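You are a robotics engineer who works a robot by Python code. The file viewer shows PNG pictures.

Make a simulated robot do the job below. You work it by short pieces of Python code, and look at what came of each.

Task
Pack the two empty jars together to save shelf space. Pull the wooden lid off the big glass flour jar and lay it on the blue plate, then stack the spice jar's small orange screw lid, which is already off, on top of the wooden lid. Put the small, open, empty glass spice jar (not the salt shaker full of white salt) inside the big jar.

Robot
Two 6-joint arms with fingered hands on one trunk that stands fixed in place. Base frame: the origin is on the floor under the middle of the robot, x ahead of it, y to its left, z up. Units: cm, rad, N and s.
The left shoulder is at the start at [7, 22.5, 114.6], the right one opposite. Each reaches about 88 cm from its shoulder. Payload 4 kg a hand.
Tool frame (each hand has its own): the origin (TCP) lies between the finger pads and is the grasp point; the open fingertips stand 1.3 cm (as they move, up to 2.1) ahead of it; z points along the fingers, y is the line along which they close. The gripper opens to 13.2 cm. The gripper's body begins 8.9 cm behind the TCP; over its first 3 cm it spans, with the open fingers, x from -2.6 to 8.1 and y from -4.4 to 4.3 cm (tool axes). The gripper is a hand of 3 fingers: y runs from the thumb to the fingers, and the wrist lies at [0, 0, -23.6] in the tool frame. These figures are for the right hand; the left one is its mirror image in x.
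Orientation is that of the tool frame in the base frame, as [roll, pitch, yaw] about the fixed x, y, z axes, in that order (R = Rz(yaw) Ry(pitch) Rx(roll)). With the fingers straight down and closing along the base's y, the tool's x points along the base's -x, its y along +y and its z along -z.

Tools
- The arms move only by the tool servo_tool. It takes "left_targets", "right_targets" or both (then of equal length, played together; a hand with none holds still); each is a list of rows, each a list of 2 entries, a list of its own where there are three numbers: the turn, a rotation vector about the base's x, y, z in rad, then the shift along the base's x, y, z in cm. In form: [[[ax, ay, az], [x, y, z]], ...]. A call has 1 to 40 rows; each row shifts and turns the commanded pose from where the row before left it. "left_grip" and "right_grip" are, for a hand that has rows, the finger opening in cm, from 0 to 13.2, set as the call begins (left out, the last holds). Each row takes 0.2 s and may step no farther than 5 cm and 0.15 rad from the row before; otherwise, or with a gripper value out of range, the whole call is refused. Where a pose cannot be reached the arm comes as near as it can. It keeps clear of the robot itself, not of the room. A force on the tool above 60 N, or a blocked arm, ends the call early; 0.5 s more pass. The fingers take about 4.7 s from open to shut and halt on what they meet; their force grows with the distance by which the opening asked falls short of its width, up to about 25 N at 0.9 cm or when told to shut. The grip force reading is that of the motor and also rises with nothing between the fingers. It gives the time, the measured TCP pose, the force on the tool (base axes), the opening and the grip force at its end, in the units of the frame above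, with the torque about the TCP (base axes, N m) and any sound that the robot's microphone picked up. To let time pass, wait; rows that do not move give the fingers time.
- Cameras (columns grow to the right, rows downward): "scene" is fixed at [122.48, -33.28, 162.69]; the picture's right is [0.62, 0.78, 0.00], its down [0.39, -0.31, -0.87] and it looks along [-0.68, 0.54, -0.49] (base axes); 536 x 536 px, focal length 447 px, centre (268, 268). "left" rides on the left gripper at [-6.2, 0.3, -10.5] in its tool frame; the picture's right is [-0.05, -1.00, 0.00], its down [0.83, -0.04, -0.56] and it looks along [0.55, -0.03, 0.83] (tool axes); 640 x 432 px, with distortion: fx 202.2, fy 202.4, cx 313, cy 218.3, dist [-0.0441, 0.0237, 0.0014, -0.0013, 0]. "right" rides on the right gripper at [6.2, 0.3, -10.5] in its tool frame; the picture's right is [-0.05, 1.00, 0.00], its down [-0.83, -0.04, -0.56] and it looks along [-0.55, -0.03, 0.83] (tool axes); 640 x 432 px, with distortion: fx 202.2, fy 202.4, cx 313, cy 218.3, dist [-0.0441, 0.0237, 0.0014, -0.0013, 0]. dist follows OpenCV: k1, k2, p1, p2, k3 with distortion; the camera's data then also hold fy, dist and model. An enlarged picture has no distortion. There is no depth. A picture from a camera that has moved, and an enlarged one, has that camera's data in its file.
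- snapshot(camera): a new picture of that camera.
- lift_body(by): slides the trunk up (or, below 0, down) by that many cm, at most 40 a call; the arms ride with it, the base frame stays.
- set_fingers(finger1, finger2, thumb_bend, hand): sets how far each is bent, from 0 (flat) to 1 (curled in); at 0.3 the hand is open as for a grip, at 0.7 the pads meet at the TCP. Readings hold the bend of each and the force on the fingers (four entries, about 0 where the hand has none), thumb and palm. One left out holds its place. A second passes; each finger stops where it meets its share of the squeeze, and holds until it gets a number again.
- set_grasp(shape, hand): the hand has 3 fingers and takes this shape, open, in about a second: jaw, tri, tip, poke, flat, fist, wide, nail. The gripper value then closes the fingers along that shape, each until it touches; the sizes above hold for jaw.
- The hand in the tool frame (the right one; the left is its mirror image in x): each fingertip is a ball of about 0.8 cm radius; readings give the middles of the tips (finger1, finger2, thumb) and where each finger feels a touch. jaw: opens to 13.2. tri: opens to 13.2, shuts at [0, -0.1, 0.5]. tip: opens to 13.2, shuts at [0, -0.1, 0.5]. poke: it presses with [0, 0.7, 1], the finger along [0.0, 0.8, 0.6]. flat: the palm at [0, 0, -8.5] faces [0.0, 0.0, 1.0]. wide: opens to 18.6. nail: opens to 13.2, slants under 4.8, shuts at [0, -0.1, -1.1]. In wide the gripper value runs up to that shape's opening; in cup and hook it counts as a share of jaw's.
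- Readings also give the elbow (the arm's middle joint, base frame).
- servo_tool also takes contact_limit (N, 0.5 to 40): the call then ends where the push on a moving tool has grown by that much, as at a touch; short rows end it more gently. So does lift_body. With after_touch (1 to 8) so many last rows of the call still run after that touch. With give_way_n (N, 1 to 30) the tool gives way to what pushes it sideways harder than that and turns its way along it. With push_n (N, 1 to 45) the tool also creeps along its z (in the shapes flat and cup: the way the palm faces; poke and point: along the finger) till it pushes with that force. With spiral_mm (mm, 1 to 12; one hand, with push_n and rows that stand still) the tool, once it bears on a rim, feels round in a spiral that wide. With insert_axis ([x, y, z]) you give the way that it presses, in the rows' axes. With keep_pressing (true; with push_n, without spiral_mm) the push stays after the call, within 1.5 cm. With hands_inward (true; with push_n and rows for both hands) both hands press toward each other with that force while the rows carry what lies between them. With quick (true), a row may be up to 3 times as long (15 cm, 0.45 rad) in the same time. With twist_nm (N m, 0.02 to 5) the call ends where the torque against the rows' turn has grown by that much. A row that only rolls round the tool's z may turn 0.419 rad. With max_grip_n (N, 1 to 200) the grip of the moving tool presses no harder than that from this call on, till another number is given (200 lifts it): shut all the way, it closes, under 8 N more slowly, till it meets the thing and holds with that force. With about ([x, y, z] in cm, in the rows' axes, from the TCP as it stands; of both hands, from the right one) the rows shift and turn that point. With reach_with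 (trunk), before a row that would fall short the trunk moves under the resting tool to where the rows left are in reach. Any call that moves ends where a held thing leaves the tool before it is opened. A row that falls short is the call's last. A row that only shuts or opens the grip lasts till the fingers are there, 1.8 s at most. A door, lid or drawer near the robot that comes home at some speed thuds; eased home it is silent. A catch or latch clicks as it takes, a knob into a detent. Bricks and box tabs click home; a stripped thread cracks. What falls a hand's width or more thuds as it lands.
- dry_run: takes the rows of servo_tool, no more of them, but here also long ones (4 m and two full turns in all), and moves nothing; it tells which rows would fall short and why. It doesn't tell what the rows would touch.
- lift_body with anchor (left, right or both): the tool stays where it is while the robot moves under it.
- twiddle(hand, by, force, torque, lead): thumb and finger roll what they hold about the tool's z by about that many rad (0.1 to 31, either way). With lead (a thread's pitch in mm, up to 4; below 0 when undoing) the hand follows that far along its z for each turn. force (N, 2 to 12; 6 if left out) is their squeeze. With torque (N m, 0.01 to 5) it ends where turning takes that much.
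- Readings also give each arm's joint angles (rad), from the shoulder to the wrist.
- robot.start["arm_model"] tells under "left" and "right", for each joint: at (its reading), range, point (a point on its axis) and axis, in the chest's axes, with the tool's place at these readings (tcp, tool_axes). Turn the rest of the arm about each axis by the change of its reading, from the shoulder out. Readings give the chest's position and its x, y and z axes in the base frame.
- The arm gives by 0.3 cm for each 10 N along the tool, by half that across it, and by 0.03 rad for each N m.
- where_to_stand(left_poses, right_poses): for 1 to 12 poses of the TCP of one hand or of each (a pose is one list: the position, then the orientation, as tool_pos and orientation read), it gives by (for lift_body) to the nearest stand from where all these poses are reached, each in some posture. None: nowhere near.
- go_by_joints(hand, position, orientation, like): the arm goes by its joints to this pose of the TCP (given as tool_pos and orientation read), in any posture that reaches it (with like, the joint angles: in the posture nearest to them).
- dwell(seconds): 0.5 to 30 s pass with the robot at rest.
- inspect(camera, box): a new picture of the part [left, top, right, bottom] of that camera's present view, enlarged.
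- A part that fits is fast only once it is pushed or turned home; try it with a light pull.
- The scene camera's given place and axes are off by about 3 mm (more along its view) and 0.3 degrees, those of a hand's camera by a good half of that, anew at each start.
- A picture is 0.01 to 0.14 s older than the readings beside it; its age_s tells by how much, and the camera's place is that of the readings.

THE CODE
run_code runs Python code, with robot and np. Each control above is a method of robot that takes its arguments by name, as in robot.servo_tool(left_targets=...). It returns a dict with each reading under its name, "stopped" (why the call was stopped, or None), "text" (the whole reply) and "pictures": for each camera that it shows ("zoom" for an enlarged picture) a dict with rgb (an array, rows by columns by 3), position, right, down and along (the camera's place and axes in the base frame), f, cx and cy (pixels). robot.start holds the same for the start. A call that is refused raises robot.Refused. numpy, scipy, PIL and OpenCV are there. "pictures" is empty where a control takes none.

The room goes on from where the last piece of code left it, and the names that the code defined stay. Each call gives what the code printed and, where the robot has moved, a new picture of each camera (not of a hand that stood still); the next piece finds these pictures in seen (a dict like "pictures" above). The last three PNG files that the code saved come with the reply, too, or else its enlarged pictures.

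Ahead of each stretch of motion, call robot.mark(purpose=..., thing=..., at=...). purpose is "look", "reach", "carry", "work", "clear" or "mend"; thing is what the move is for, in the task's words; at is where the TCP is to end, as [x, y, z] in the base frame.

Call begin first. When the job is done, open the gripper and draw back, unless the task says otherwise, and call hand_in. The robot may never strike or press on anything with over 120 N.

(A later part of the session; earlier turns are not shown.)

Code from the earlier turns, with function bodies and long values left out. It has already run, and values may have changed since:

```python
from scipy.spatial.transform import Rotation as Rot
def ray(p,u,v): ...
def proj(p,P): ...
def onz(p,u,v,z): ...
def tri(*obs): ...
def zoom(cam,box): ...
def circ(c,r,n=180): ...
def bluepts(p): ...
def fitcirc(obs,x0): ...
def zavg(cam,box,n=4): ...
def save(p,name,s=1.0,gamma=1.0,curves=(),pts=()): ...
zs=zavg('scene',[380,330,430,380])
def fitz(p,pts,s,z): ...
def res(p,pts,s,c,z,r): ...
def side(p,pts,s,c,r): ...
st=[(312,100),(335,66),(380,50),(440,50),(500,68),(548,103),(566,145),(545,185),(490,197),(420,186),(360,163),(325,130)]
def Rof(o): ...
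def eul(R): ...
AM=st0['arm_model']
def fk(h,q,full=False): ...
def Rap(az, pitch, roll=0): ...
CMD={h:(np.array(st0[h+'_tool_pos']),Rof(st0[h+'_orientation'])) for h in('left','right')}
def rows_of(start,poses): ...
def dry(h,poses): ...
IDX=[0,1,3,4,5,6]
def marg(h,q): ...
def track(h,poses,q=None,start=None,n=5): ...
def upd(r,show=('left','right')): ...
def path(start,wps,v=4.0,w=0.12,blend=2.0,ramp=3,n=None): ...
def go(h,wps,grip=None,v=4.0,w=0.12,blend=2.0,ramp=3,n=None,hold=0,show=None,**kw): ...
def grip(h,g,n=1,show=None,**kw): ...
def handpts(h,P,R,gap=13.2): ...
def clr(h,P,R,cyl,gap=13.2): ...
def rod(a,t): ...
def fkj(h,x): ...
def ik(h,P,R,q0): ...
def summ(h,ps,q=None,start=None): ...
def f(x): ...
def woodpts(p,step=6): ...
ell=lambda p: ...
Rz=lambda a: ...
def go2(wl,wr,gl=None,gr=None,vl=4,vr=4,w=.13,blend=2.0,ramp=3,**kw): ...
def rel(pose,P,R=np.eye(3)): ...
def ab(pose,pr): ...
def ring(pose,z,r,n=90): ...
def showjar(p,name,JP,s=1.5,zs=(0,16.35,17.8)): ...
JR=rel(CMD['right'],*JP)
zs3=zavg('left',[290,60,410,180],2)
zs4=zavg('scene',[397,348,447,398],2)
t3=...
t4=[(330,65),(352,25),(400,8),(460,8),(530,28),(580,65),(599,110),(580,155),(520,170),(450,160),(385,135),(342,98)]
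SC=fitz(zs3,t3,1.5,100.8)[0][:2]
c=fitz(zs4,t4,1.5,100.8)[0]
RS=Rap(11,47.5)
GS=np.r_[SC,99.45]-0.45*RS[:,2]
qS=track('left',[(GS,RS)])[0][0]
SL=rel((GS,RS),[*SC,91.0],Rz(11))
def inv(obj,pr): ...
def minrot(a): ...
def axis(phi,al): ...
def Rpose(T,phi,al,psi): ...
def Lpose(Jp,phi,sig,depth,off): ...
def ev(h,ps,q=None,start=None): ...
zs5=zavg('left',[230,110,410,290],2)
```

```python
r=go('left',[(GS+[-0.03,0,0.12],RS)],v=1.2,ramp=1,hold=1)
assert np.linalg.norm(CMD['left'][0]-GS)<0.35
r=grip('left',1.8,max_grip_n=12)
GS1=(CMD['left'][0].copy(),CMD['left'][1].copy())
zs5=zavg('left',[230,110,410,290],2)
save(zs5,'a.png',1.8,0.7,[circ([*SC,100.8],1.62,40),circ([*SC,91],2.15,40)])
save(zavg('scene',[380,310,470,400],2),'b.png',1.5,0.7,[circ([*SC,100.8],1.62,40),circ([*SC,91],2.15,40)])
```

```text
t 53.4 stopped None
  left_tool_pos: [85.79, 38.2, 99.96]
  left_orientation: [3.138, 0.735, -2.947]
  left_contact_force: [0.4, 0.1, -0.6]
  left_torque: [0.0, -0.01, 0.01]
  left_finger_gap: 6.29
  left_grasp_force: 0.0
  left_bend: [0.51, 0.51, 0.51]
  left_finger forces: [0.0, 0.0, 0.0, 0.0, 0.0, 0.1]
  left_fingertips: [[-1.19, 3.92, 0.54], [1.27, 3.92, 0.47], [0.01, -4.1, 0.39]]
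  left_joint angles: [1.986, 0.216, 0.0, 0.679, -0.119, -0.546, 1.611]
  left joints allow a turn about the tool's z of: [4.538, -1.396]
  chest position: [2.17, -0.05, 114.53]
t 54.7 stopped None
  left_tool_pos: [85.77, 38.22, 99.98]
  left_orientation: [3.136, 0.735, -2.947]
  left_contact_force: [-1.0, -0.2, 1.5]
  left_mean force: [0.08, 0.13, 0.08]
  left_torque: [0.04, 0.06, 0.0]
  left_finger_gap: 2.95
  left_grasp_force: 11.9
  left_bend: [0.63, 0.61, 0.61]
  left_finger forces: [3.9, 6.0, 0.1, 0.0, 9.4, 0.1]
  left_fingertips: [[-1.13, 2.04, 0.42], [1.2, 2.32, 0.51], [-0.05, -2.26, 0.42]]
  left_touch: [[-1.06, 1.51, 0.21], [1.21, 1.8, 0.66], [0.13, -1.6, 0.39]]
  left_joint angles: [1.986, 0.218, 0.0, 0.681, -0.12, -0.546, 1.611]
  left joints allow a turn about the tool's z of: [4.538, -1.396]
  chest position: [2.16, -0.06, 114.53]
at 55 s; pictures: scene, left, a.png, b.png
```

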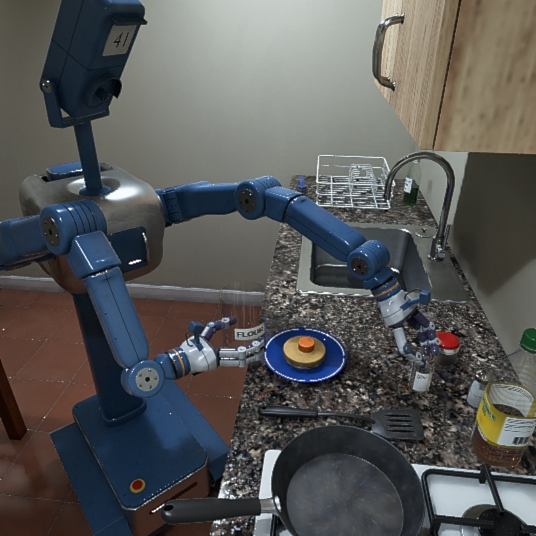

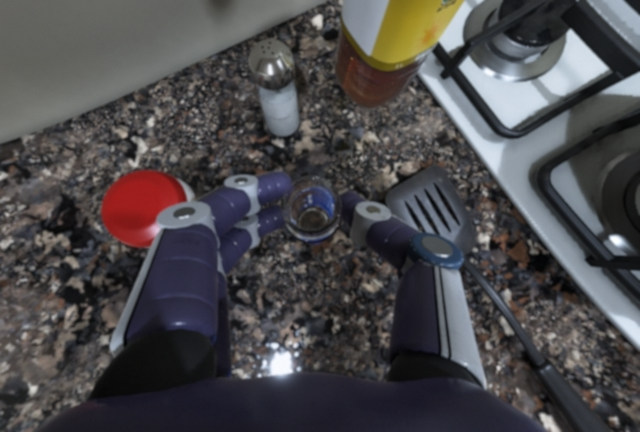

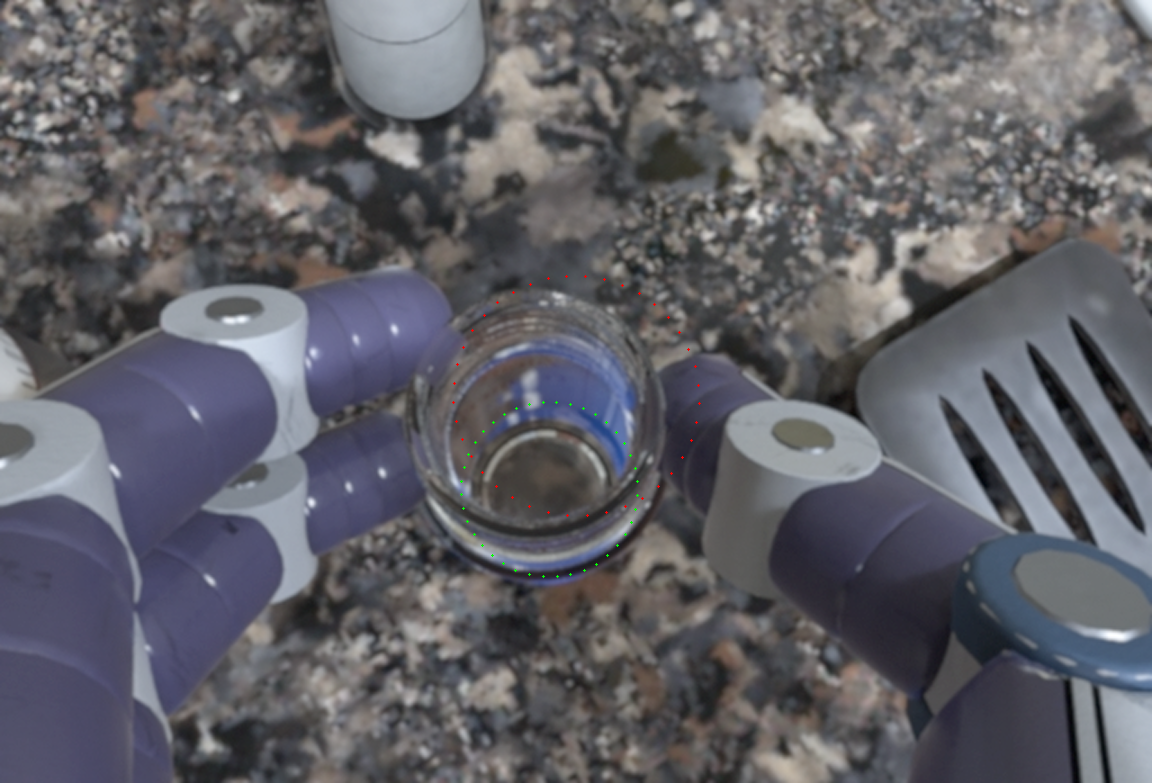

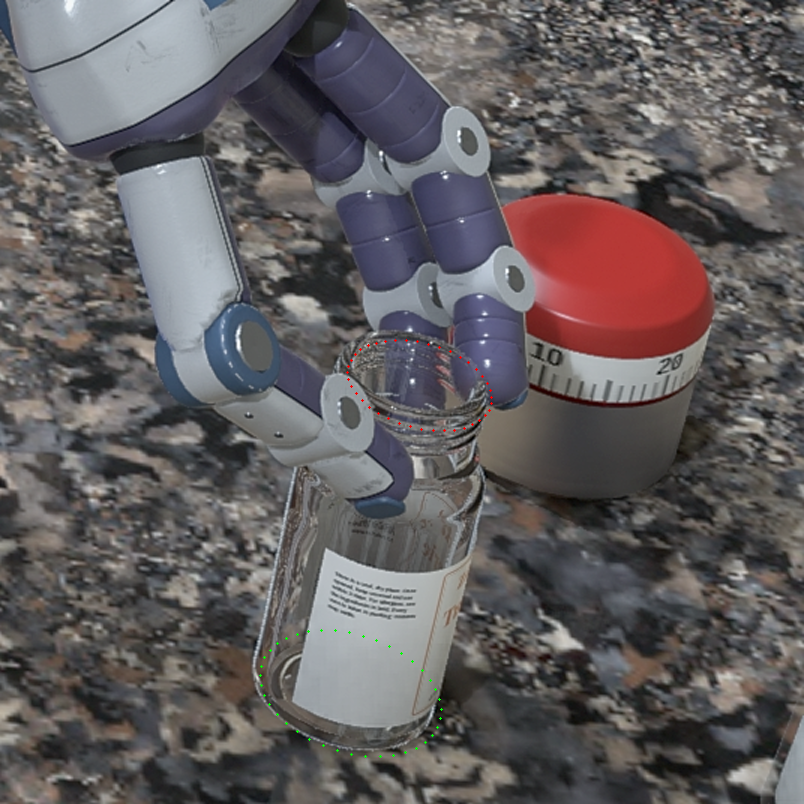

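```python
robot.mark(purpose='carry',thing='small glass spice jar',at=[57.5,10.5,110.5])
r=go('left',[(GS1[0]+[-1.2,-0.3,3.0],GS1[1])],v=1.3,ramp=1.5,max_grip_n=16)
SL=rel(GS1,[*SC,91.0],Rz(11));SPp=ab(CMD['left'],SL)
def showsp(p,name,SPp,s=1.5): save(p,name,s,0.7,[ring(SPp,9.8,1.62,40),ring(SPp,0,2.15,40)])
zs5=zavg('left',[230,110,410,290],2);showsp(zs5,'a.png',SPp,1.8)
zs6=zavg('scene',[380,300,470,390],2);showsp(zs6,'b.png',SPp)
```

```text
t 56.2 stopped None
  left_tool_pos: [84.45, 38.01, 102.96]
  left_orientation: [3.137, 0.744, -2.951]
  left_contact_force: [-0.6, 0.1, -1.6]
  left_torque: [0.0, 0.01, 0.01]
  left_finger_gap: 2.84
  left_grasp_force: 16.1
  left_bend: [0.63, 0.61, 0.61]
  left_finger forces: [5.2, 7.3, 0.0, 0.1, 13.3, 0.0]
  left_fingertips: [[-1.26, 1.99, 0.45], [1.2, 2.32, 0.51], [-0.02, -2.21, 0.28]]
  left_touch: [[-0.97, 1.48, 0.23], [1.16, 1.63, 0.67], [0.1, -1.55, 0.24]]
  left_joint angles: [2.107, 0.222, 0.0, 0.82, -0.164, -0.515, 1.639]
  left joints allow a turn about the tool's z of: [4.538, -1.396]
  chest position: [2.19, -0.05, 114.53]
at 56 s; pictures: scene, left, a.png, b.png
```

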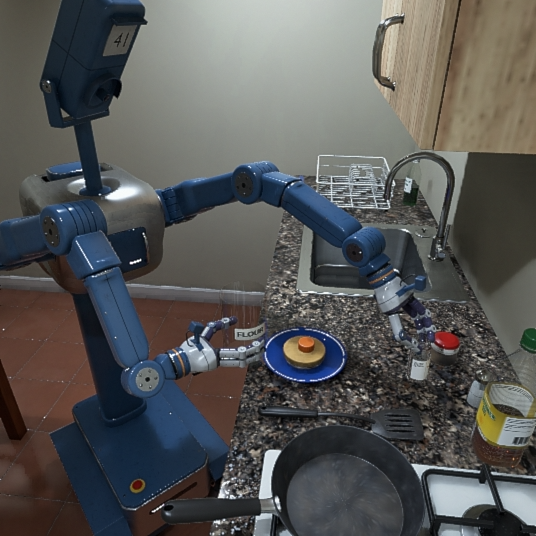

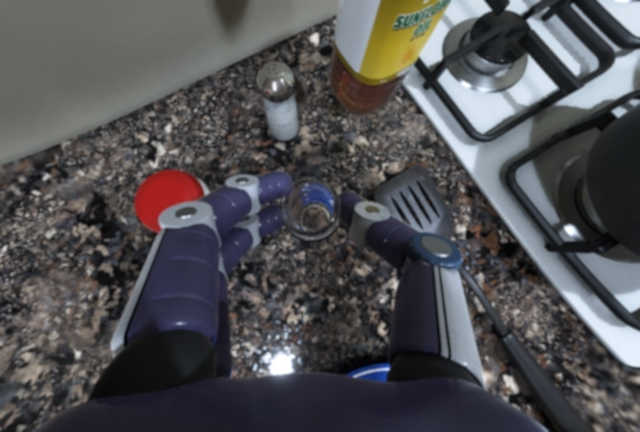

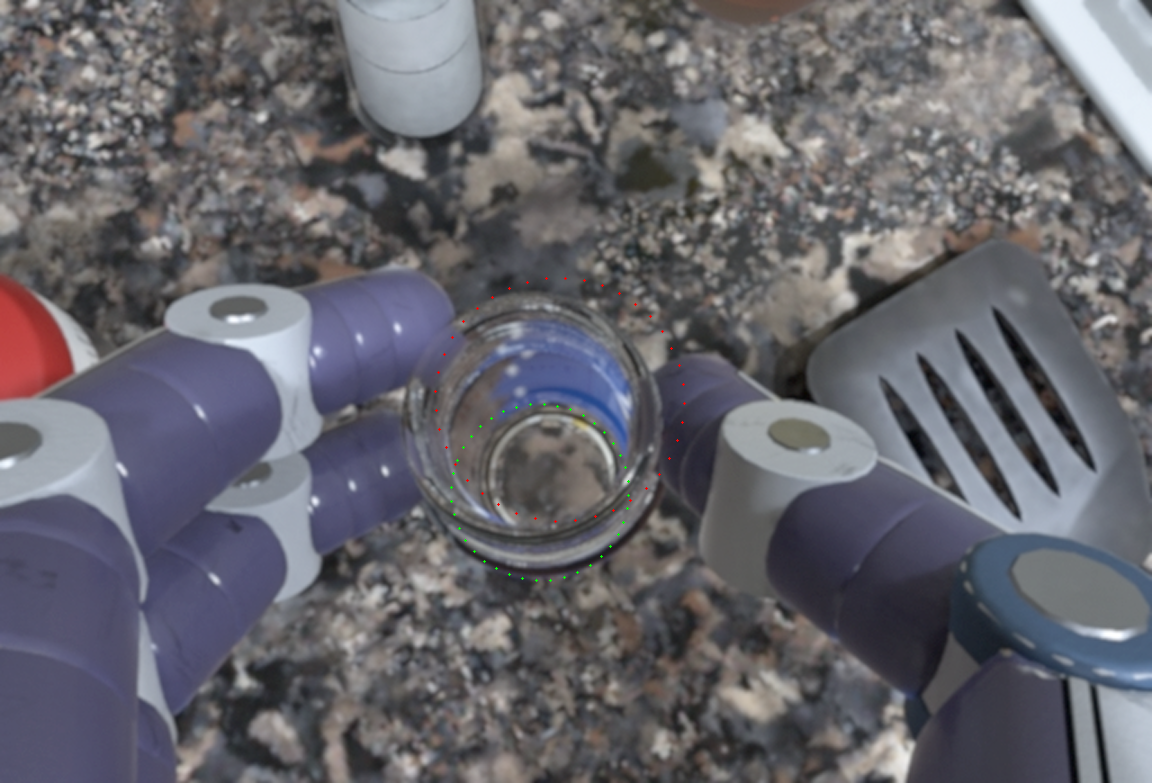

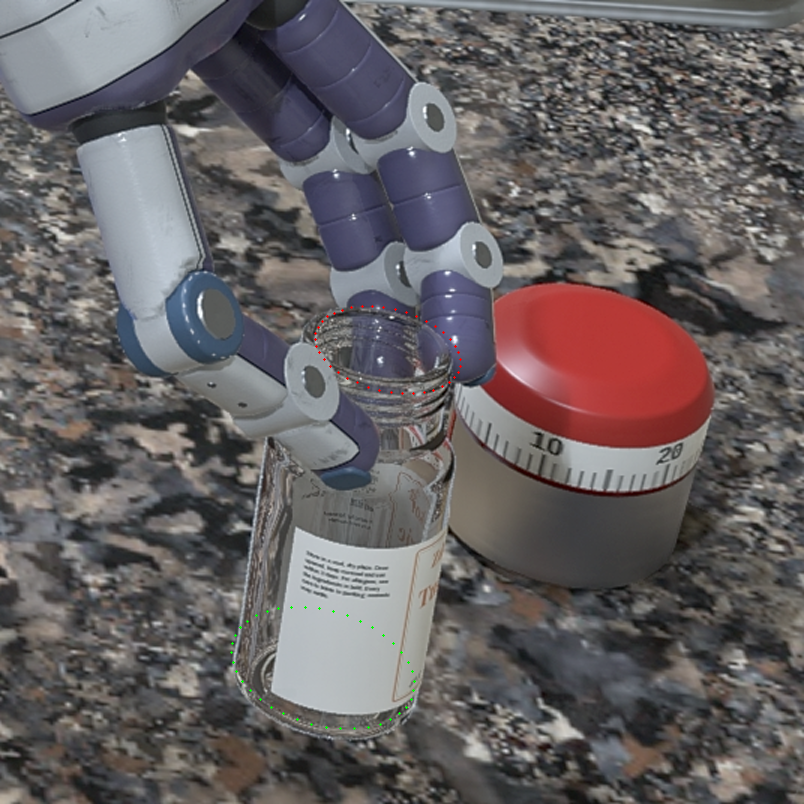

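```python
def nearest(p,u,v,s,X):
    o,d=ray(p,(u+.5)/s-.5,(v+.5)/s-.5);return o+d*((X-o)@d)
tp=nearest(zs5,533,417,1.8,SPp[0]+9.9*SPp[1][:,2]);bt=nearest(zs5,551,478,1.8,SPp[0]+0.1*SPp[1][:,2])
ax_=(tp-bt)/np.linalg.norm(tp-bt);print(ax_)
SL=rel(CMD['left'],bt,minrot(ax_)@Rz(11));print(SL)
PHI=133;AL=22
pr=Rpose([66,2,108],PHI,AL,-18);Jp=ab(pr,JR)
a_=Lpose(Jp,PHI,-90,-2.5,1.2);b_=Lpose(Jp,PHI,-90,7,2.2)
print(a_,b_[0])
def cylclr(X,r,pose,h,rr):
    Y=(X-pose[0])@pose[1];a=np.hypot(Y[:,0],Y[:,1])-rr;b=np.maximum(-Y[:,2],Y[:,2]-h)
    return (np.hypot(np.maximum(a,0),np.maximum(b,0))+np.minimum(np.maximum(a,b),0)-r).min()
def wallclr(X,r,pose):
    Y=(X-pose[0])@pose[1];a=np.abs(np.hypot(Y[:,0],Y[:,1])-4.82)-.18;b=np.maximum(-Y[:,2],Y[:,2]-16.35)
    return (np.hypot(np.maximum(a,0),np.maximum(b,0))+np.minimum(np.maximum(a,b),0)-r).min()
def sppts(sp): return np.vstack([ring(sp,z,2.15,16) for z in np.linspace(0,7,8)]+[ring(sp,9.8,1.7,16)])
wl=[(np.array([70,31,113]),Rap(-40,50)),a_]
n=len(path(CMD['left'],wl,4,.12,4))
pl=path(CMD['left'],wl,4,.12,4,3,n);prr=path(CMD['right'],[pr],4,.12,4,3,n)
for l,r_,(q,e) in zip(pl,prr,track('left',pl,n=1)):
    sp=ab(l,SL);jp=ab(r_,JR);X=sppts(sp)
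    print(l[0].round(1),q[IDX].round(2),'minz %.1f clr %.1f hand %.1f tq %.2f'%(X[:,2].min(),cylclr(X,0,jp,16.4,5),cylclr(*handpts('left',*l,9),jp,16.4,5),np.cross(sp[1][:,2],[0,0,1])@l[1][:,1]),(l[0]-23.6*l[1][:,2]).round(0))
print(robot.dry_run(left_targets=rows_of(CMD['left'],pl+[b_]),right_targets=rows_of(CMD['right'],prr+[pr]))['text'])
```

```text
[-0.08   0.047  0.996]
(array([ 5.54 , -0.305,  6.891]), array([[-0.781,  0.041, -0.623],
       [ 0.001,  0.998,  0.065],
       [ 0.624,  0.051, -0.78 ]]))
(array([ 51.52 ,  17.272, 114.869]), array([[ 0.976,  0.211,  0.048],
       [ 0.096, -0.224, -0.97 ],
       [-0.194,  0.951, -0.239]])) [ 57.271  11.07  110.43 ]
[ 84.1  37.9 103.2] [ 2.13  0.23  0.86 -0.15 -0.5   1.61] minz 94.2 clr 30.3 hand 15.9 tq 0.07 [ 68.  35. 121.]
[ 83.2  37.4 103.8] [ 2.18  0.24  0.93 -0.1  -0.48  1.5 ] minz 94.8 clr 29.4 hand 16.2 tq 0.07 [ 67.  35. 121.]
[ 81.6  36.6 104.9] [ 2.26  0.27  1.03  0.   -0.47  1.31] minz 95.9 clr 27.8 hand 16.9 tq 0.06 [ 66.  36. 122.]
[ 79.8  35.7 106.2] [ 2.33  0.3   1.12  0.11 -0.49  1.1 ] minz 97.2 clr 26.0 hand 17.9 tq 0.05 [ 64.  37. 124.]
[ 77.9  34.8 107.5] [ 2.4   0.33  1.18  0.18 -0.54  0.92] minz 98.5 clr 24.1 hand 19.0 tq 0.05 [ 63.  38. 125.]
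[ 76.   33.9 108.8] [ 2.46  0.36  1.22  0.23 -0.6   0.76] minz 99.8 clr 22.4 hand 18.0 tq 0.04 [ 61.  39. 127.]
[ 74.2  33.  110.1] [ 2.51  0.39  1.25  0.26 -0.67  0.64] minz 101.1 clr 20.7 hand 16.5 tq 0.04 [ 60.  40. 128.]
[ 72.3  32.1 111.3] [ 2.55  0.41  1.28  0.28 -0.75  0.53] minz 102.4 clr 19.1 hand 14.8 tq 0.03 [ 59.  40. 129.]
[ 70.7  31.2 112.3] [ 2.6   0.43  1.31  0.3  -0.8   0.42] minz 103.4 clr 17.6 hand 13.2 tq 0.05 [ 58.  41. 130.]
[ 69.3  30.4 112.9] [ 2.64  0.45  1.37  0.33 -0.81  0.29] minz 103.9 clr 16.3 hand 11.9 tq 0.08 [ 57.  41. 130.]
[ 68.1  29.6 113.2] [ 2.68  0.49  1.44  0.37 -0.78  0.14] minz 104.1 clr 15.1 hand 10.8 tq 0.12 [ 56.  41. 130.]
[ 67.   28.8 113.3] [ 2.72  0.53  1.51  0.42 -0.75 -0.02] minz 104.2 clr 13.9 hand 10.0 tq 0.17 [ 54.  41. 129.]
[ 66.   28.  113.4] [ 2.75  0.57  1.57  0.46 -0.73 -0.19] minz 104.4 clr 12.8 hand 9.2 tq 0.21 [ 53.  41. 128.]
[ 64.9  27.2 113.5] [ 2.78  0.61  1.62  0.51 -0.72 -0.35] minz 104.5 clr 11.6 hand 8.5 tq 0.24 [ 52.  42. 127.]
[ 63.8  26.4 113.6] [ 2.8   0.64  1.67  0.55 -0.72 -0.51] minz 104.8 clr 10.5 hand 8.0 tq 0.27 [ 51.  42. 126.]
[ 62.7  25.6 113.7] [ 2.81  0.68  1.7   0.58 -0.74 -0.66] minz 105.0 clr 9.4 hand 7.6 tq 0.29 [ 50.  42. 125.]
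[ 61.7  24.8 113.8] [ 2.82  0.71  1.73  0.61 -0.77 -0.8 ] minz 105.4 clr 8.3 hand 7.3 tq 0.30 [ 50.  42. 124.]
[ 60.6  24.  113.9] [ 2.82  0.73  1.75  0.63 -0.8  -0.93] minz 105.7 clr 7.2 hand 7.2 tq 0.30 [ 49.  42. 124.]
[ 59.5  23.2 114.1] [ 2.82  0.75  1.76  0.65 -0.84 -1.06] minz 106.1 clr 6.0 hand 7.1 tq 0.29 [ 49.  42. 123.]
[ 58.5  22.4 114.2] [ 2.81  0.76  1.77  0.67 -0.89 -1.19] minz 106.6 clr 4.7 hand 7.2 tq 0.28 [ 49.  42. 122.]
[ 57.4  21.6 114.3] [ 2.8   0.77  1.78  0.69 -0.95 -1.31] minz 107.1 clr 3.3 hand 7.3 tq 0.25 [ 49.  42. 122.]
[ 56.3  20.8 114.4] [ 2.79  0.76  1.78  0.7  -1.01 -1.43] minz 107.6 clr 1.9 hand 7.4 tq 0.22 [ 49.  42. 121.]
[ 55.3  20.1 114.5] [ 2.78  0.75  1.78  0.72 -1.07 -1.54] minz 108.1 clr 0.3 hand 7.3 tq 0.18 [ 49.  42. 121.]
[ 54.2  19.3 114.6] [ 2.76  0.73  1.78  0.73 -1.13 -1.65] minz 108.6 clr 0.7 hand 7.7 tq 0.14 [ 50.  42. 121.]
[ 53.1  18.5 114.7] [ 2.75  0.7   1.78  0.74 -1.19 -1.76] minz 109.1 clr 1.4 hand 8.3 tq 0.09 [ 50.  41. 121.]
[ 52.2  17.8 114.8] [ 2.73  0.68  1.77  0.74 -1.24 -1.85] minz 109.5 clr 1.9 hand 8.8 tq 0.04 [ 50.  41. 120.]
[ 51.7  17.4 114.9] [ 2.73  0.66  1.77  0.74 -1.27 -1.9 ] minz 109.8 clr 2.3 hand 9.1 tq 0.01 [ 50.  40. 121.]
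[ 51.5  17.3 114.9] [ 2.73  0.66  1.77  0.74 -1.28 -1.92] minz 109.9 clr 2.4 hand 9.2 tq 0.00 [ 50.  40. 121.]
every row is in reach
left fingertips at the last pose, as now bent (base frame): [[56.6, 10.0, 112.5], [59.0, 10.2, 112.3], [56.9, 11.3, 108.3]]
right fingertips at the last pose, as now bent (base frame): [[68.4, 3.7, 112.6], [69.9, 2.1, 111.7], [63.0, 2.1, 103.2]]
at 56 s; pictures: scene
```

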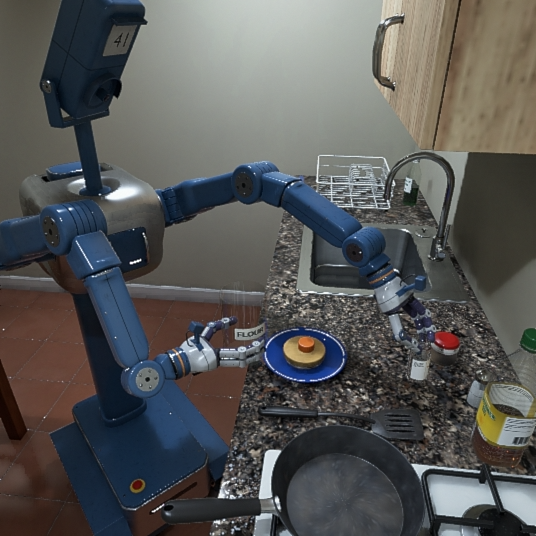

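```python
def sl(R1,R2,t): return Rot.from_rotvec(t*Rot.from_matrix(R2@R1.T).as_rotvec()).as_matrix()@R1
wl=[(np.array([70,32,112.5]),Rap(-40,50)),(a_[0]+[2.5,5.0,-0.3],sl(Rap(-40,50),a_[1],0.7)),a_]
n=len(path(CMD['left'],wl,4,.12,4))
pl=path(CMD['left'],wl,4,.12,4,3,n);prr=path(CMD['right'],[pr],4,.12,4,3,n)
cl=[cylclr(sppts(ab(l,SL)),0,ab(r_,JR),16.4,5) for l,r_ in zip(pl,prr)];print(np.round(cl,1),summ('left',pl))
assert min(cl)>2
print(min(ring(ab(r_,JR),0,5)[:,2].min() for r_ in prr))
r=go2(wl,[pr],w=.12,blend=4)
JP=ab(CMD['right'],JR);SPp=ab(CMD['left'],SL)
def showboth(p,name,s=1.5): 
    JP=ab(CMD['right'],JR);SPp=ab(CMD['left'],SL)
    save(p,name,s,0.7,[ring(SPp,9.8,1.62,24),ring(SPp,0,2.15,24),ring(JP,16.3,5,40),ring(JP,0,5,40)])
za1=zavg('scene',[190,245,330,385],2);showboth(za1,'a.png',1.8)
za2=zavg('left',[170,90,450,320],2);showboth(za2,'b.png',1.8)
```

```text
[30.4 29.5 28.  26.2 24.5 22.9 21.4 19.9 18.4 17.  15.8 14.6 13.3 12.1
 10.9  9.8  8.7  7.5  6.3  4.9  3.4  2.   1.6  1.9  2.1  2.3  2.4  2.4] err 0.01 min|q5| 0.47 maxstep 0.22 marg [0.03 0.63 0.65 2.12 0.73 1.08]
Traceback (most recent call last):
  File "code37", line 7, in <module>
    assert min(cl)>2
           ^^^^^^^^^
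AssertionError
at 56 s; pictures: none, as the robot has not moved
```

```python
a_=Lpose(Jp,PHI,-90,-3.3,1.2)
wl=[(np.array([70,32,112.5]),Rap(-40,50)),(a_[0]+[3.0,3.8,-0.5],sl(Rap(-40,50),a_[1],0.73)),a_]
n=len(path(CMD['left'],wl,4,.12,4))
pl=path(CMD['left'],wl,4,.12,4,3,n);prr=path(CMD['right'],[pr],4,.12,4,3,n)
cl=[cylclr(sppts(ab(l,SL)),0,ab(r_,JR),16.4,5) for l,r_ in zip(pl,prr)];print(np.round(cl,1),summ('left',pl))
assert min(cl)>1.5
assert min(ring(ab(r_,JR),0,5)[:,2].min() for r_ in prr)>96
r=go2(wl,[pr],w=.12,blend=4)
def showboth(p,name,s=1.5): 
    JP=ab(CMD['right'],JR);SPp=ab(CMD['left'],SL)
    save(p,name,s,0.7,[ring(SPp,9.8,1.62,24),ring(SPp,0,2.15,24),ring(JP,16.3,5,40),ring(JP,0,5,40)])
za1=zavg('scene',[190,245,330,385],2);showboth(za1,'a.png',1.8)
za2=zavg('left',[170,90,450,320],2);showboth(za2,'b.png',1.8)
```

```text
[30.4 29.5 28.  26.2 24.5 22.9 21.4 19.9 18.4 17.  15.8 14.6 13.3 12.1
 10.9  9.8  8.6  7.5  6.2  4.8  3.3  1.9  1.6  2.1  2.6  2.9  3.1  3.2] err 0.01 min|q5| 0.47 maxstep 0.22 marg [0.06 0.63 0.66 2.15 0.74 1.11]
t 62.8 stopped None
  left_tool_pos: [50.97, 17.78, 115.31]
  left_orientation: [1.815, 0.195, 0.086]
  left_contact_force: [0.2, 0.9, 0.0]
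  left_torque: [0.02, 0.03, -0.01]
  left_finger_gap: 2.8
  left_grasp_force: 15.8
  left_bend: [0.63, 0.62, 0.61]
  left_finger forces: [4.4, 7.6, 0.0, 0.0, 14.6, 0.1]
  left_fingertips: [[-1.2, 1.88, 0.46], [1.2, 2.24, 0.45], [0.0, -2.2, 0.39]]
  left_touch: [[-0.87, 1.47, 0.18], [1.2, 1.71, 0.76], [0.21, -1.59, 0.44]]
  left_joint angles: [2.742, 0.684, 0.0, 1.768, 0.709, -1.288, -1.899]
  right_tool_pos: [65.83, 2.12, 108.2]
  right_orientation: [2.045, -0.378, 2.315]
  right_contact_force: [-0.3, 0.0, -4.3]
  right_torque: [0.0, -0.05, 0.0]
  right_finger_gap: 8.73
  right_grasp_force: 21.1
  right_bend: [0.44, 0.44, 0.42]
  right_finger forces: [10.3, 10.0, 0.0, 0.1, 23.4, 0.0]
  right_fingertips: [[1.18, 5.09, 0.56], [-1.16, 5.09, 0.49], [0.05, -5.83, 0.4]]
  right_touch: [[1.2, 4.65, 0.39], [-1.12, 4.62, 0.45], [-0.03, -5.17, 0.03]]
  right_joint angles: [2.58, -0.269, 0.0, 1.791, 1.948, -0.878, -1.836]
  left joints allow a turn about the tool's z of: [1.047, -4.887]
  right joints allow a turn about the tool's z of: [4.712, -1.222]
  chest position: [2.18, -0.06, 114.53]
at 63 s; pictures: scene, right, left, a.png, b.png
```

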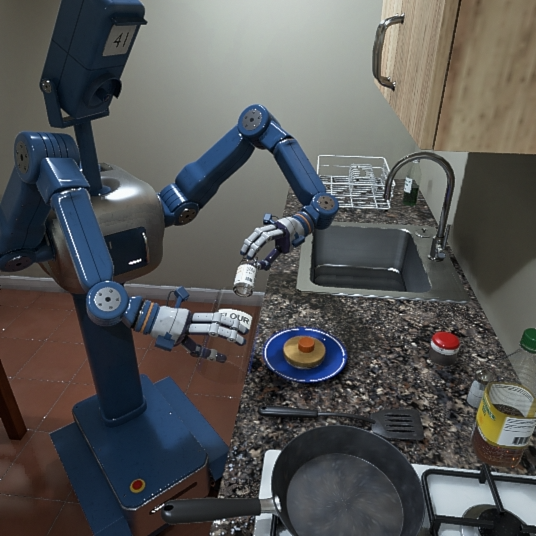

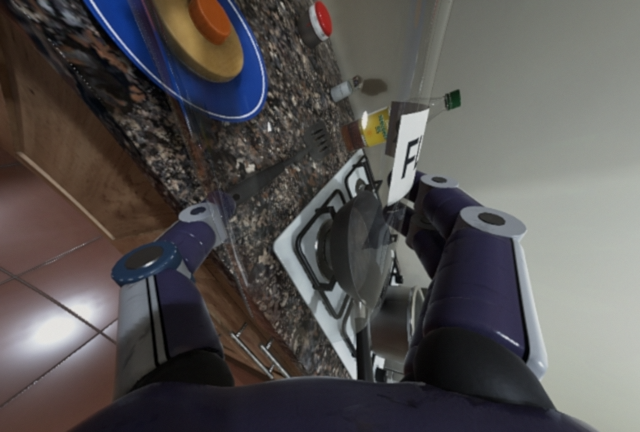

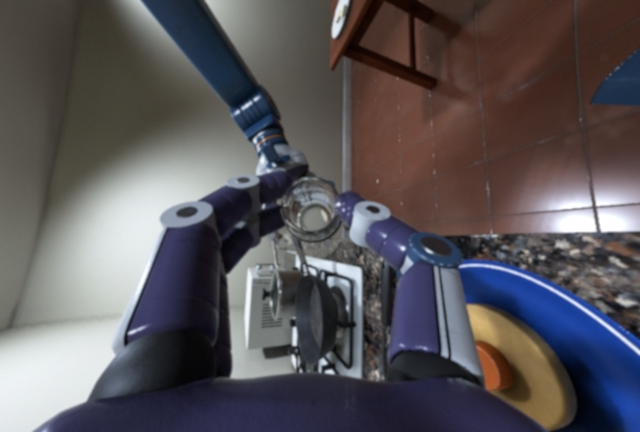

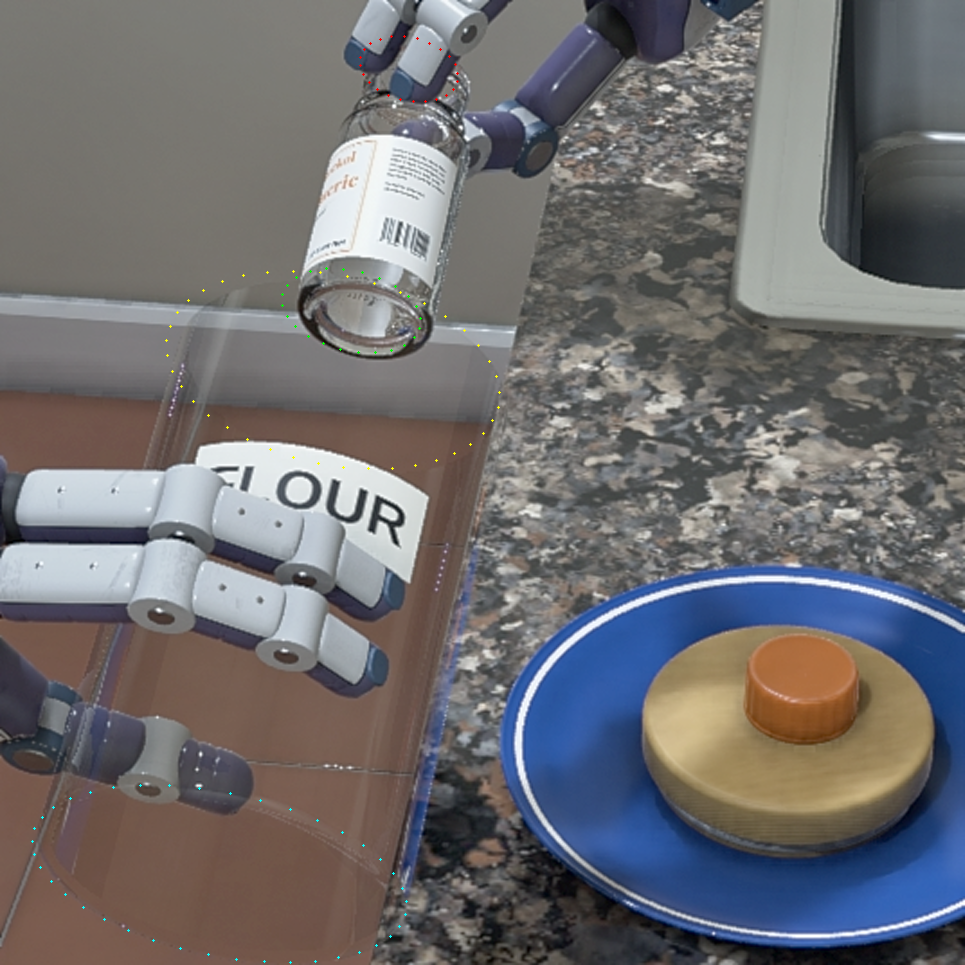

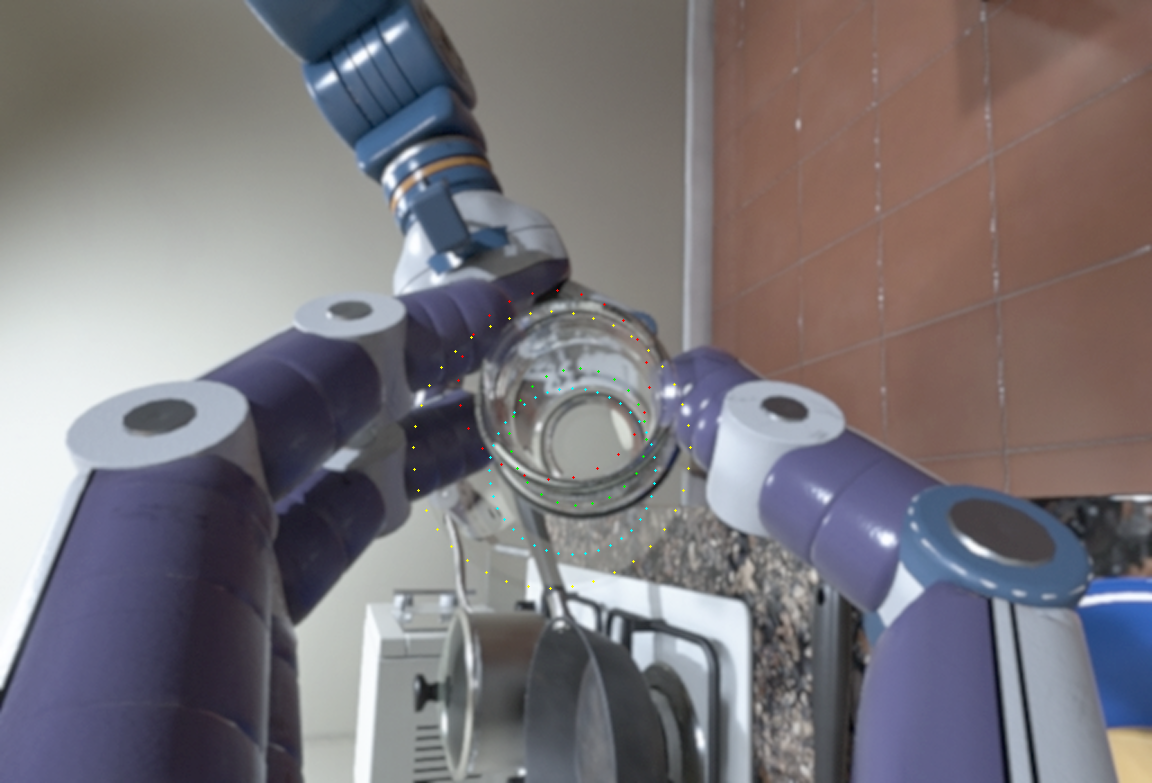

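```python
SPp=ab(CMD['left'],SL)
tp=nearest(za2,576,393,1.8,SPp[0]+9.8*SPp[1][:,2]);bt=nearest(za2,595,444,1.8,SPp[0])
ax_=(tp-bt)/np.linalg.norm(tp-bt);print(ax_,SPp[1][:,2],bt-SPp[0])
SL=rel(CMD['left'],bt,Rot.from_rotvec(np.cross(SPp[1][:,2],ax_)).as_matrix()@SPp[1])
JP=ab(CMD['right'],JR);JPc=(JP[0]+[0,0,-0.15],JP[1])
def fingerpts(P,R):
    S=[]
    def seg(a,b,r):
        for t in np.linspace(0,1,6):S.append(np.r_[np.array(a)*(1-t)+np.array(b)*t,r])
    for x,y in((-1.2,1.9),(1.2,2.25)):
        c=[(x,3.2,-9),(x,5.4,-4.1),(x,y+1.9,-.8),(x,y,.46)]
        for i in range(3):seg(c[i],c[i+1],1-.08*i)
    c=[(0,-3.2,-9),(0,-5,-4.5),(0,-3.15,-1.6),(0,-2.2,.4)]
    for i in range(3):seg(c[i],c[i+1],1.1-.12*i)
    S=np.array(S);return P+S[:,:3]@R.T,S[:,3]
for d in (6.5,7,7.3,7.6):
    b_=Lpose(JPc,PHI,-90,d,2.2);print(d,wallclr(*fingerpts(*b_),JPc),wallclr(sppts(ab(b_,SL)),0,JPc))
b_=Lpose(JPc,PHI,-90,7.0,2.1)
assert wallclr(*fingerpts(*b_),JPc)>0.4
robot.mark(purpose='carry',thing='small glass spice jar',at=b_[0].tolist())
r=go('left',[b_],v=1.2,ramp=2,contact_limit=3,show=('left','right'))
za1=zavg('scene',[190,255,300,365],3);showboth(za1,'a.png',1.8)
za2=zavg('left',[170,90,450,320],2);showboth(za2,'b.png',1.8)
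za3=robot.snapshot(camera='right')['pictures']['right'];showboth(za3,'c.png',1.8)
```

```text
[-0.626  0.679  0.383] [-0.624  0.69   0.368] [ 0.046  0.285 -0.536]
6.5 1.0200501903118426 0.2900045342610659
7 0.5351232290428576 0.2900045342610686
7.3 0.25060203848587115 0.29000453426106504
7.6 -0.023038261589589992 0.2900045342610606
t 67.5 stopped None
  left_tool_pos: [57.15, 11.04, 110.82]
  left_orientation: [1.797, 0.183, 0.091]
  left_contact_force: [1.1, 0.0, -1.0]
  left_torque: [0.07, 0.01, 0.02]
  left_finger_gap: 2.81
  left_grasp_force: 16.4
  left_bend: [0.63, 0.62, 0.61]
  left_finger forces: [4.1, 7.7, 0.0, 0.0, 14.4, 0.1]
  left_fingertips: [[-1.2, 1.88, 0.46], [1.2, 2.24, 0.45], [0.0, -2.2, 0.39]]
  left_touch: [[-0.93, 1.56, 0.19], [1.21, 1.71, 0.68], [0.2, -1.58, 0.26]]
  left_joint angles: [2.466, 0.354, 0.0, 1.635, 1.084, -1.361, -2.117]
  right_tool_pos: [65.88, 2.16, 108.2]
  right_orientation: [2.045, -0.378, 2.315]
  right_contact_force: [-0.7, -0.3, -4.1]
  right_torque: [-0.03, -0.06, 0.0]
  right_finger_gap: 8.73
  right_grasp_force: 20.6
  right_bend: [0.44, 0.44, 0.42]
  right_finger forces: [10.2, 10.0, 0.0, 0.0, 23.4, 0.0]
  right_fingertips: [[1.18, 5.09, 0.56], [-1.16, 5.09, 0.49], [0.05, -5.83, 0.4]]
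  right_touch: [[1.27, 4.56, 0.43], [-1.11, 4.59, 0.48], [0.01, -5.13, -0.03]]
  right_joint angles: [2.578, -0.269, 0.0, 1.789, 1.948, -0.878, -1.834]
  left joints allow a turn about the tool's z of: [0.873, -5.061]
  chest position: [2.19, -0.06, 114.53]
at 68 s; pictures: scene, left, a.png, b.png, c.png
```

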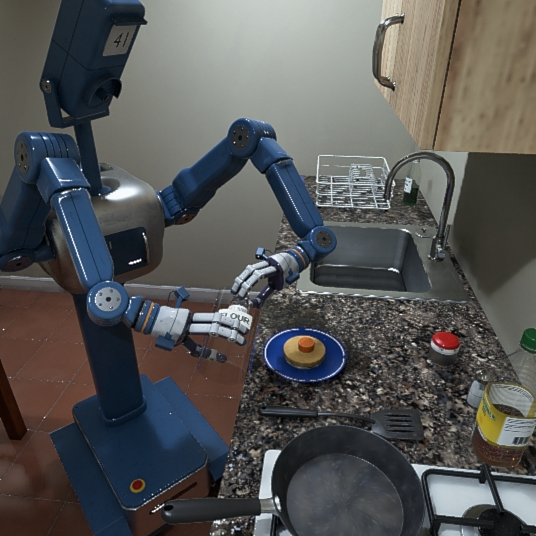

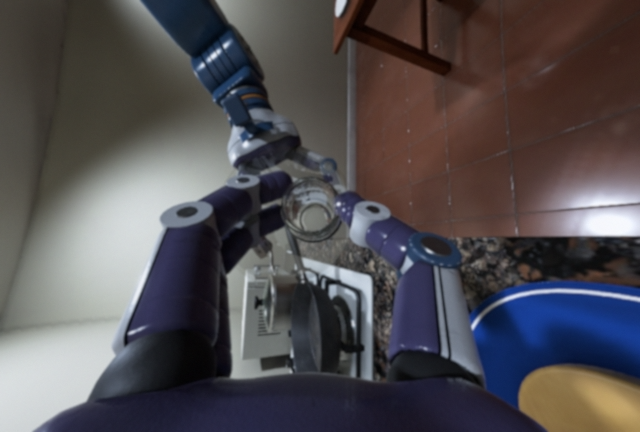

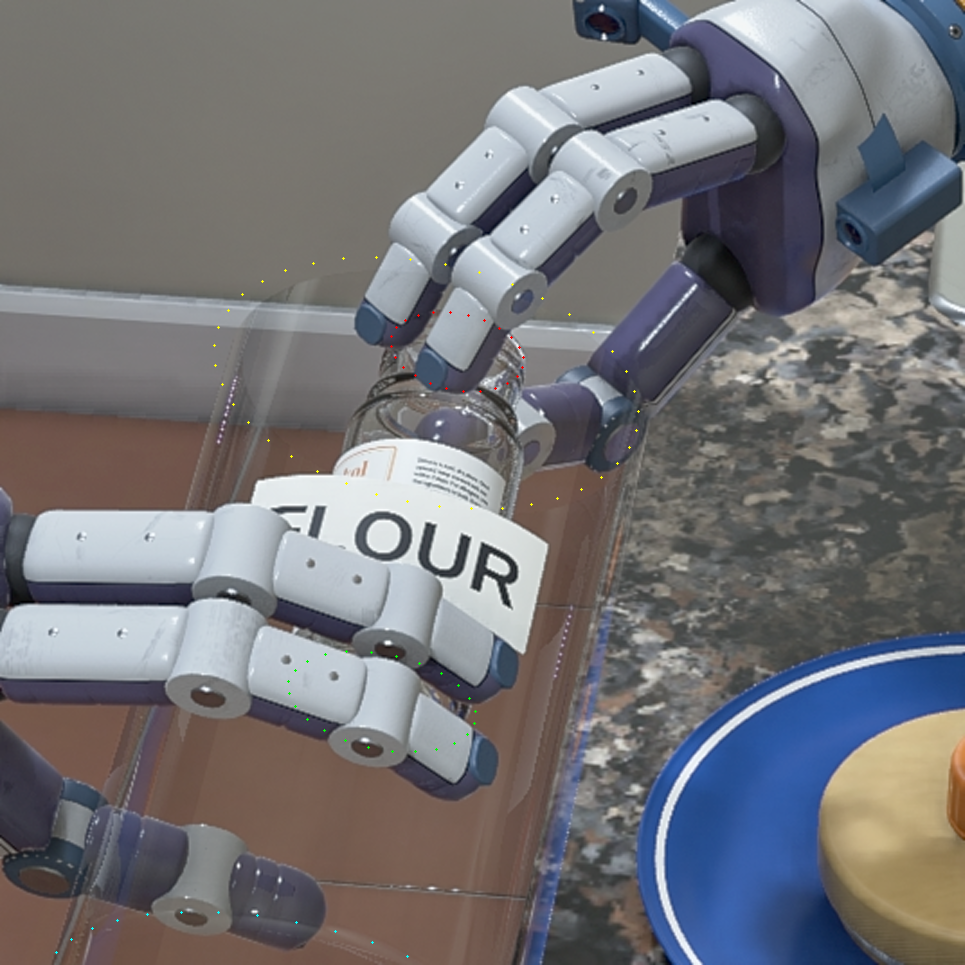

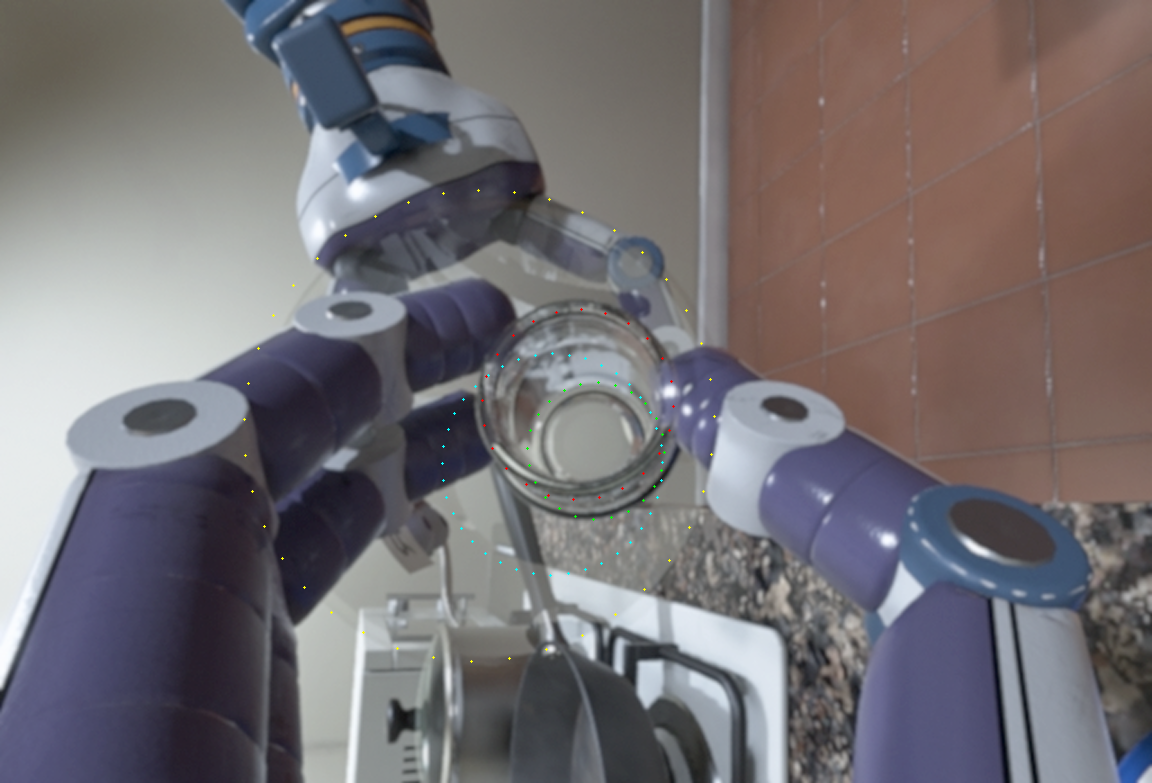

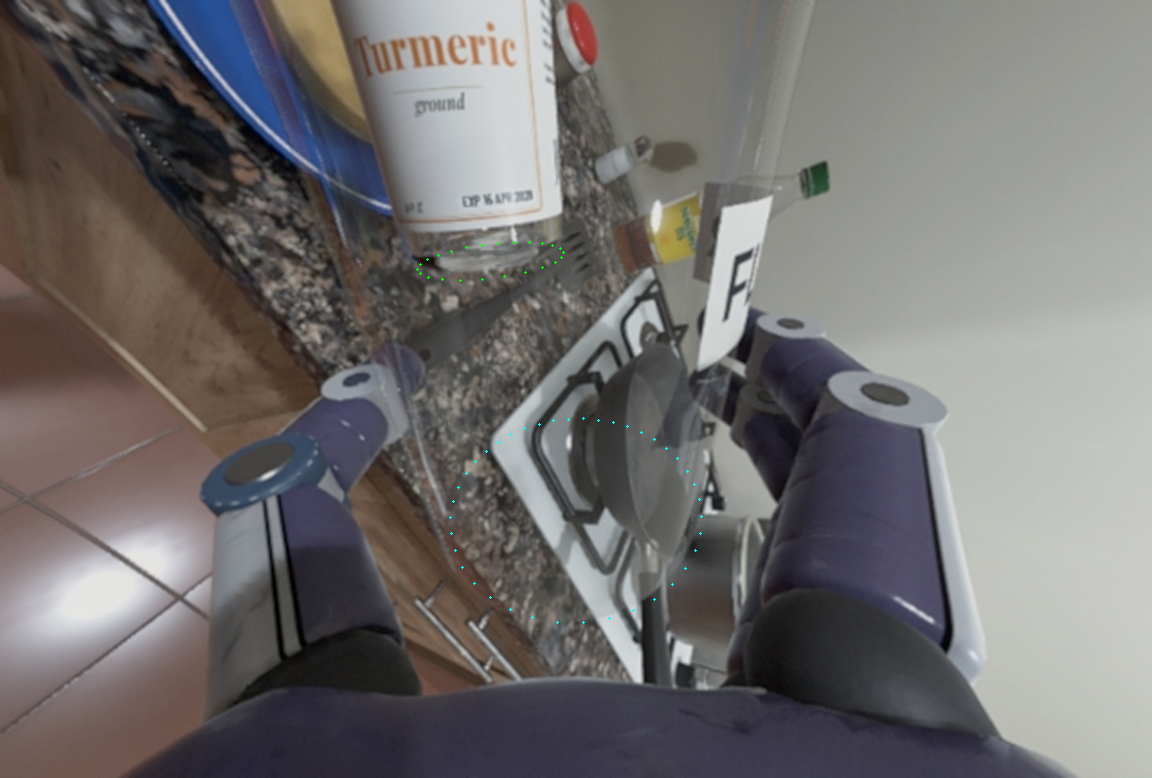

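```python
a=JP[1][:,2];dn=np.cross(a,np.cross(a,[0,0,1]));dn/=np.linalg.norm(dn)
r=upd(robot.servo_tool(left_targets=[[[0,0,0],(0.15*dn-0.05*a).tolist()]]*2,contact_limit=2),('x',))
robot.mark(purpose='clear',thing='small glass spice jar',at=(CMD['left'][0]+6*a).tolist())
r=grip('left',5.2,show=('left','right'))
za1=zavg('scene',[180,265,300,385],3);showboth(za1,'a.png',1.8)
za3=robot.snapshot(camera='right')['pictures']['right'];showboth(za3,'c.png',1.8)
```

```text
t 68.4 stopped None
  left joints allow a turn about the tool's z of: [0.873, -5.061]
  chest position: [2.18, -0.06, 114.53]
t 69.5 stopped None
  left_tool_pos: [57.11, 10.93, 110.48]
  left_orientation: [1.797, 0.183, 0.091]
  left_contact_force: [0.1, -0.1, -0.9]
  left_mean force: [-0.09, -0.17, -0.48]
  left_torque: [-0.04, 0.0, 0.01]
  left_finger_gap: 5.28
  left_grasp_force: 0.1
  left_bend: [0.54, 0.55, 0.54]
  left_finger forces: [0.0, 0.0, 0.0, 0.0, 0.0, 0.0]
  left_fingertips: [[-1.19, 3.35, 0.43], [1.19, 3.27, 0.5], [-0.01, -3.64, 0.39]]
  left_joint angles: [2.459, 0.356, 0.0, 1.634, 1.084, -1.361, -2.124]
  right_tool_pos: [65.99, 2.14, 108.06]
  right_orientation: [2.045, -0.379, 2.312]
  right_contact_force: [-0.4, 0.3, -5.6]
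  right_mean force: [-0.22, -0.22, -4.54]
  right_torque: [0.0, -0.05, 0.01]
  right_finger_gap: 8.74
  right_grasp_force: 20.3
  right_bend: [0.44, 0.44, 0.42]
  right_finger forces: [9.8, 9.8, 0.1, 0.1, 23.6, 0.0]
  right_fingertips: [[1.18, 5.09, 0.56], [-1.16, 5.09, 0.49], [0.05, -5.83, 0.4]]
  right_touch: [[1.17, 4.6, 0.38], [-1.17, 4.58, 0.41], [-0.01, -5.17, -0.03]]
  right_joint angles: [2.578, -0.269, 0.0, 1.789, 1.948, -0.878, -1.834]
  left joints allow a turn about the tool's z of: [0.873, -5.061]
  chest position: [2.19, -0.07, 114.53]
at 70 s; pictures: scene, left, a.png, c.png
```

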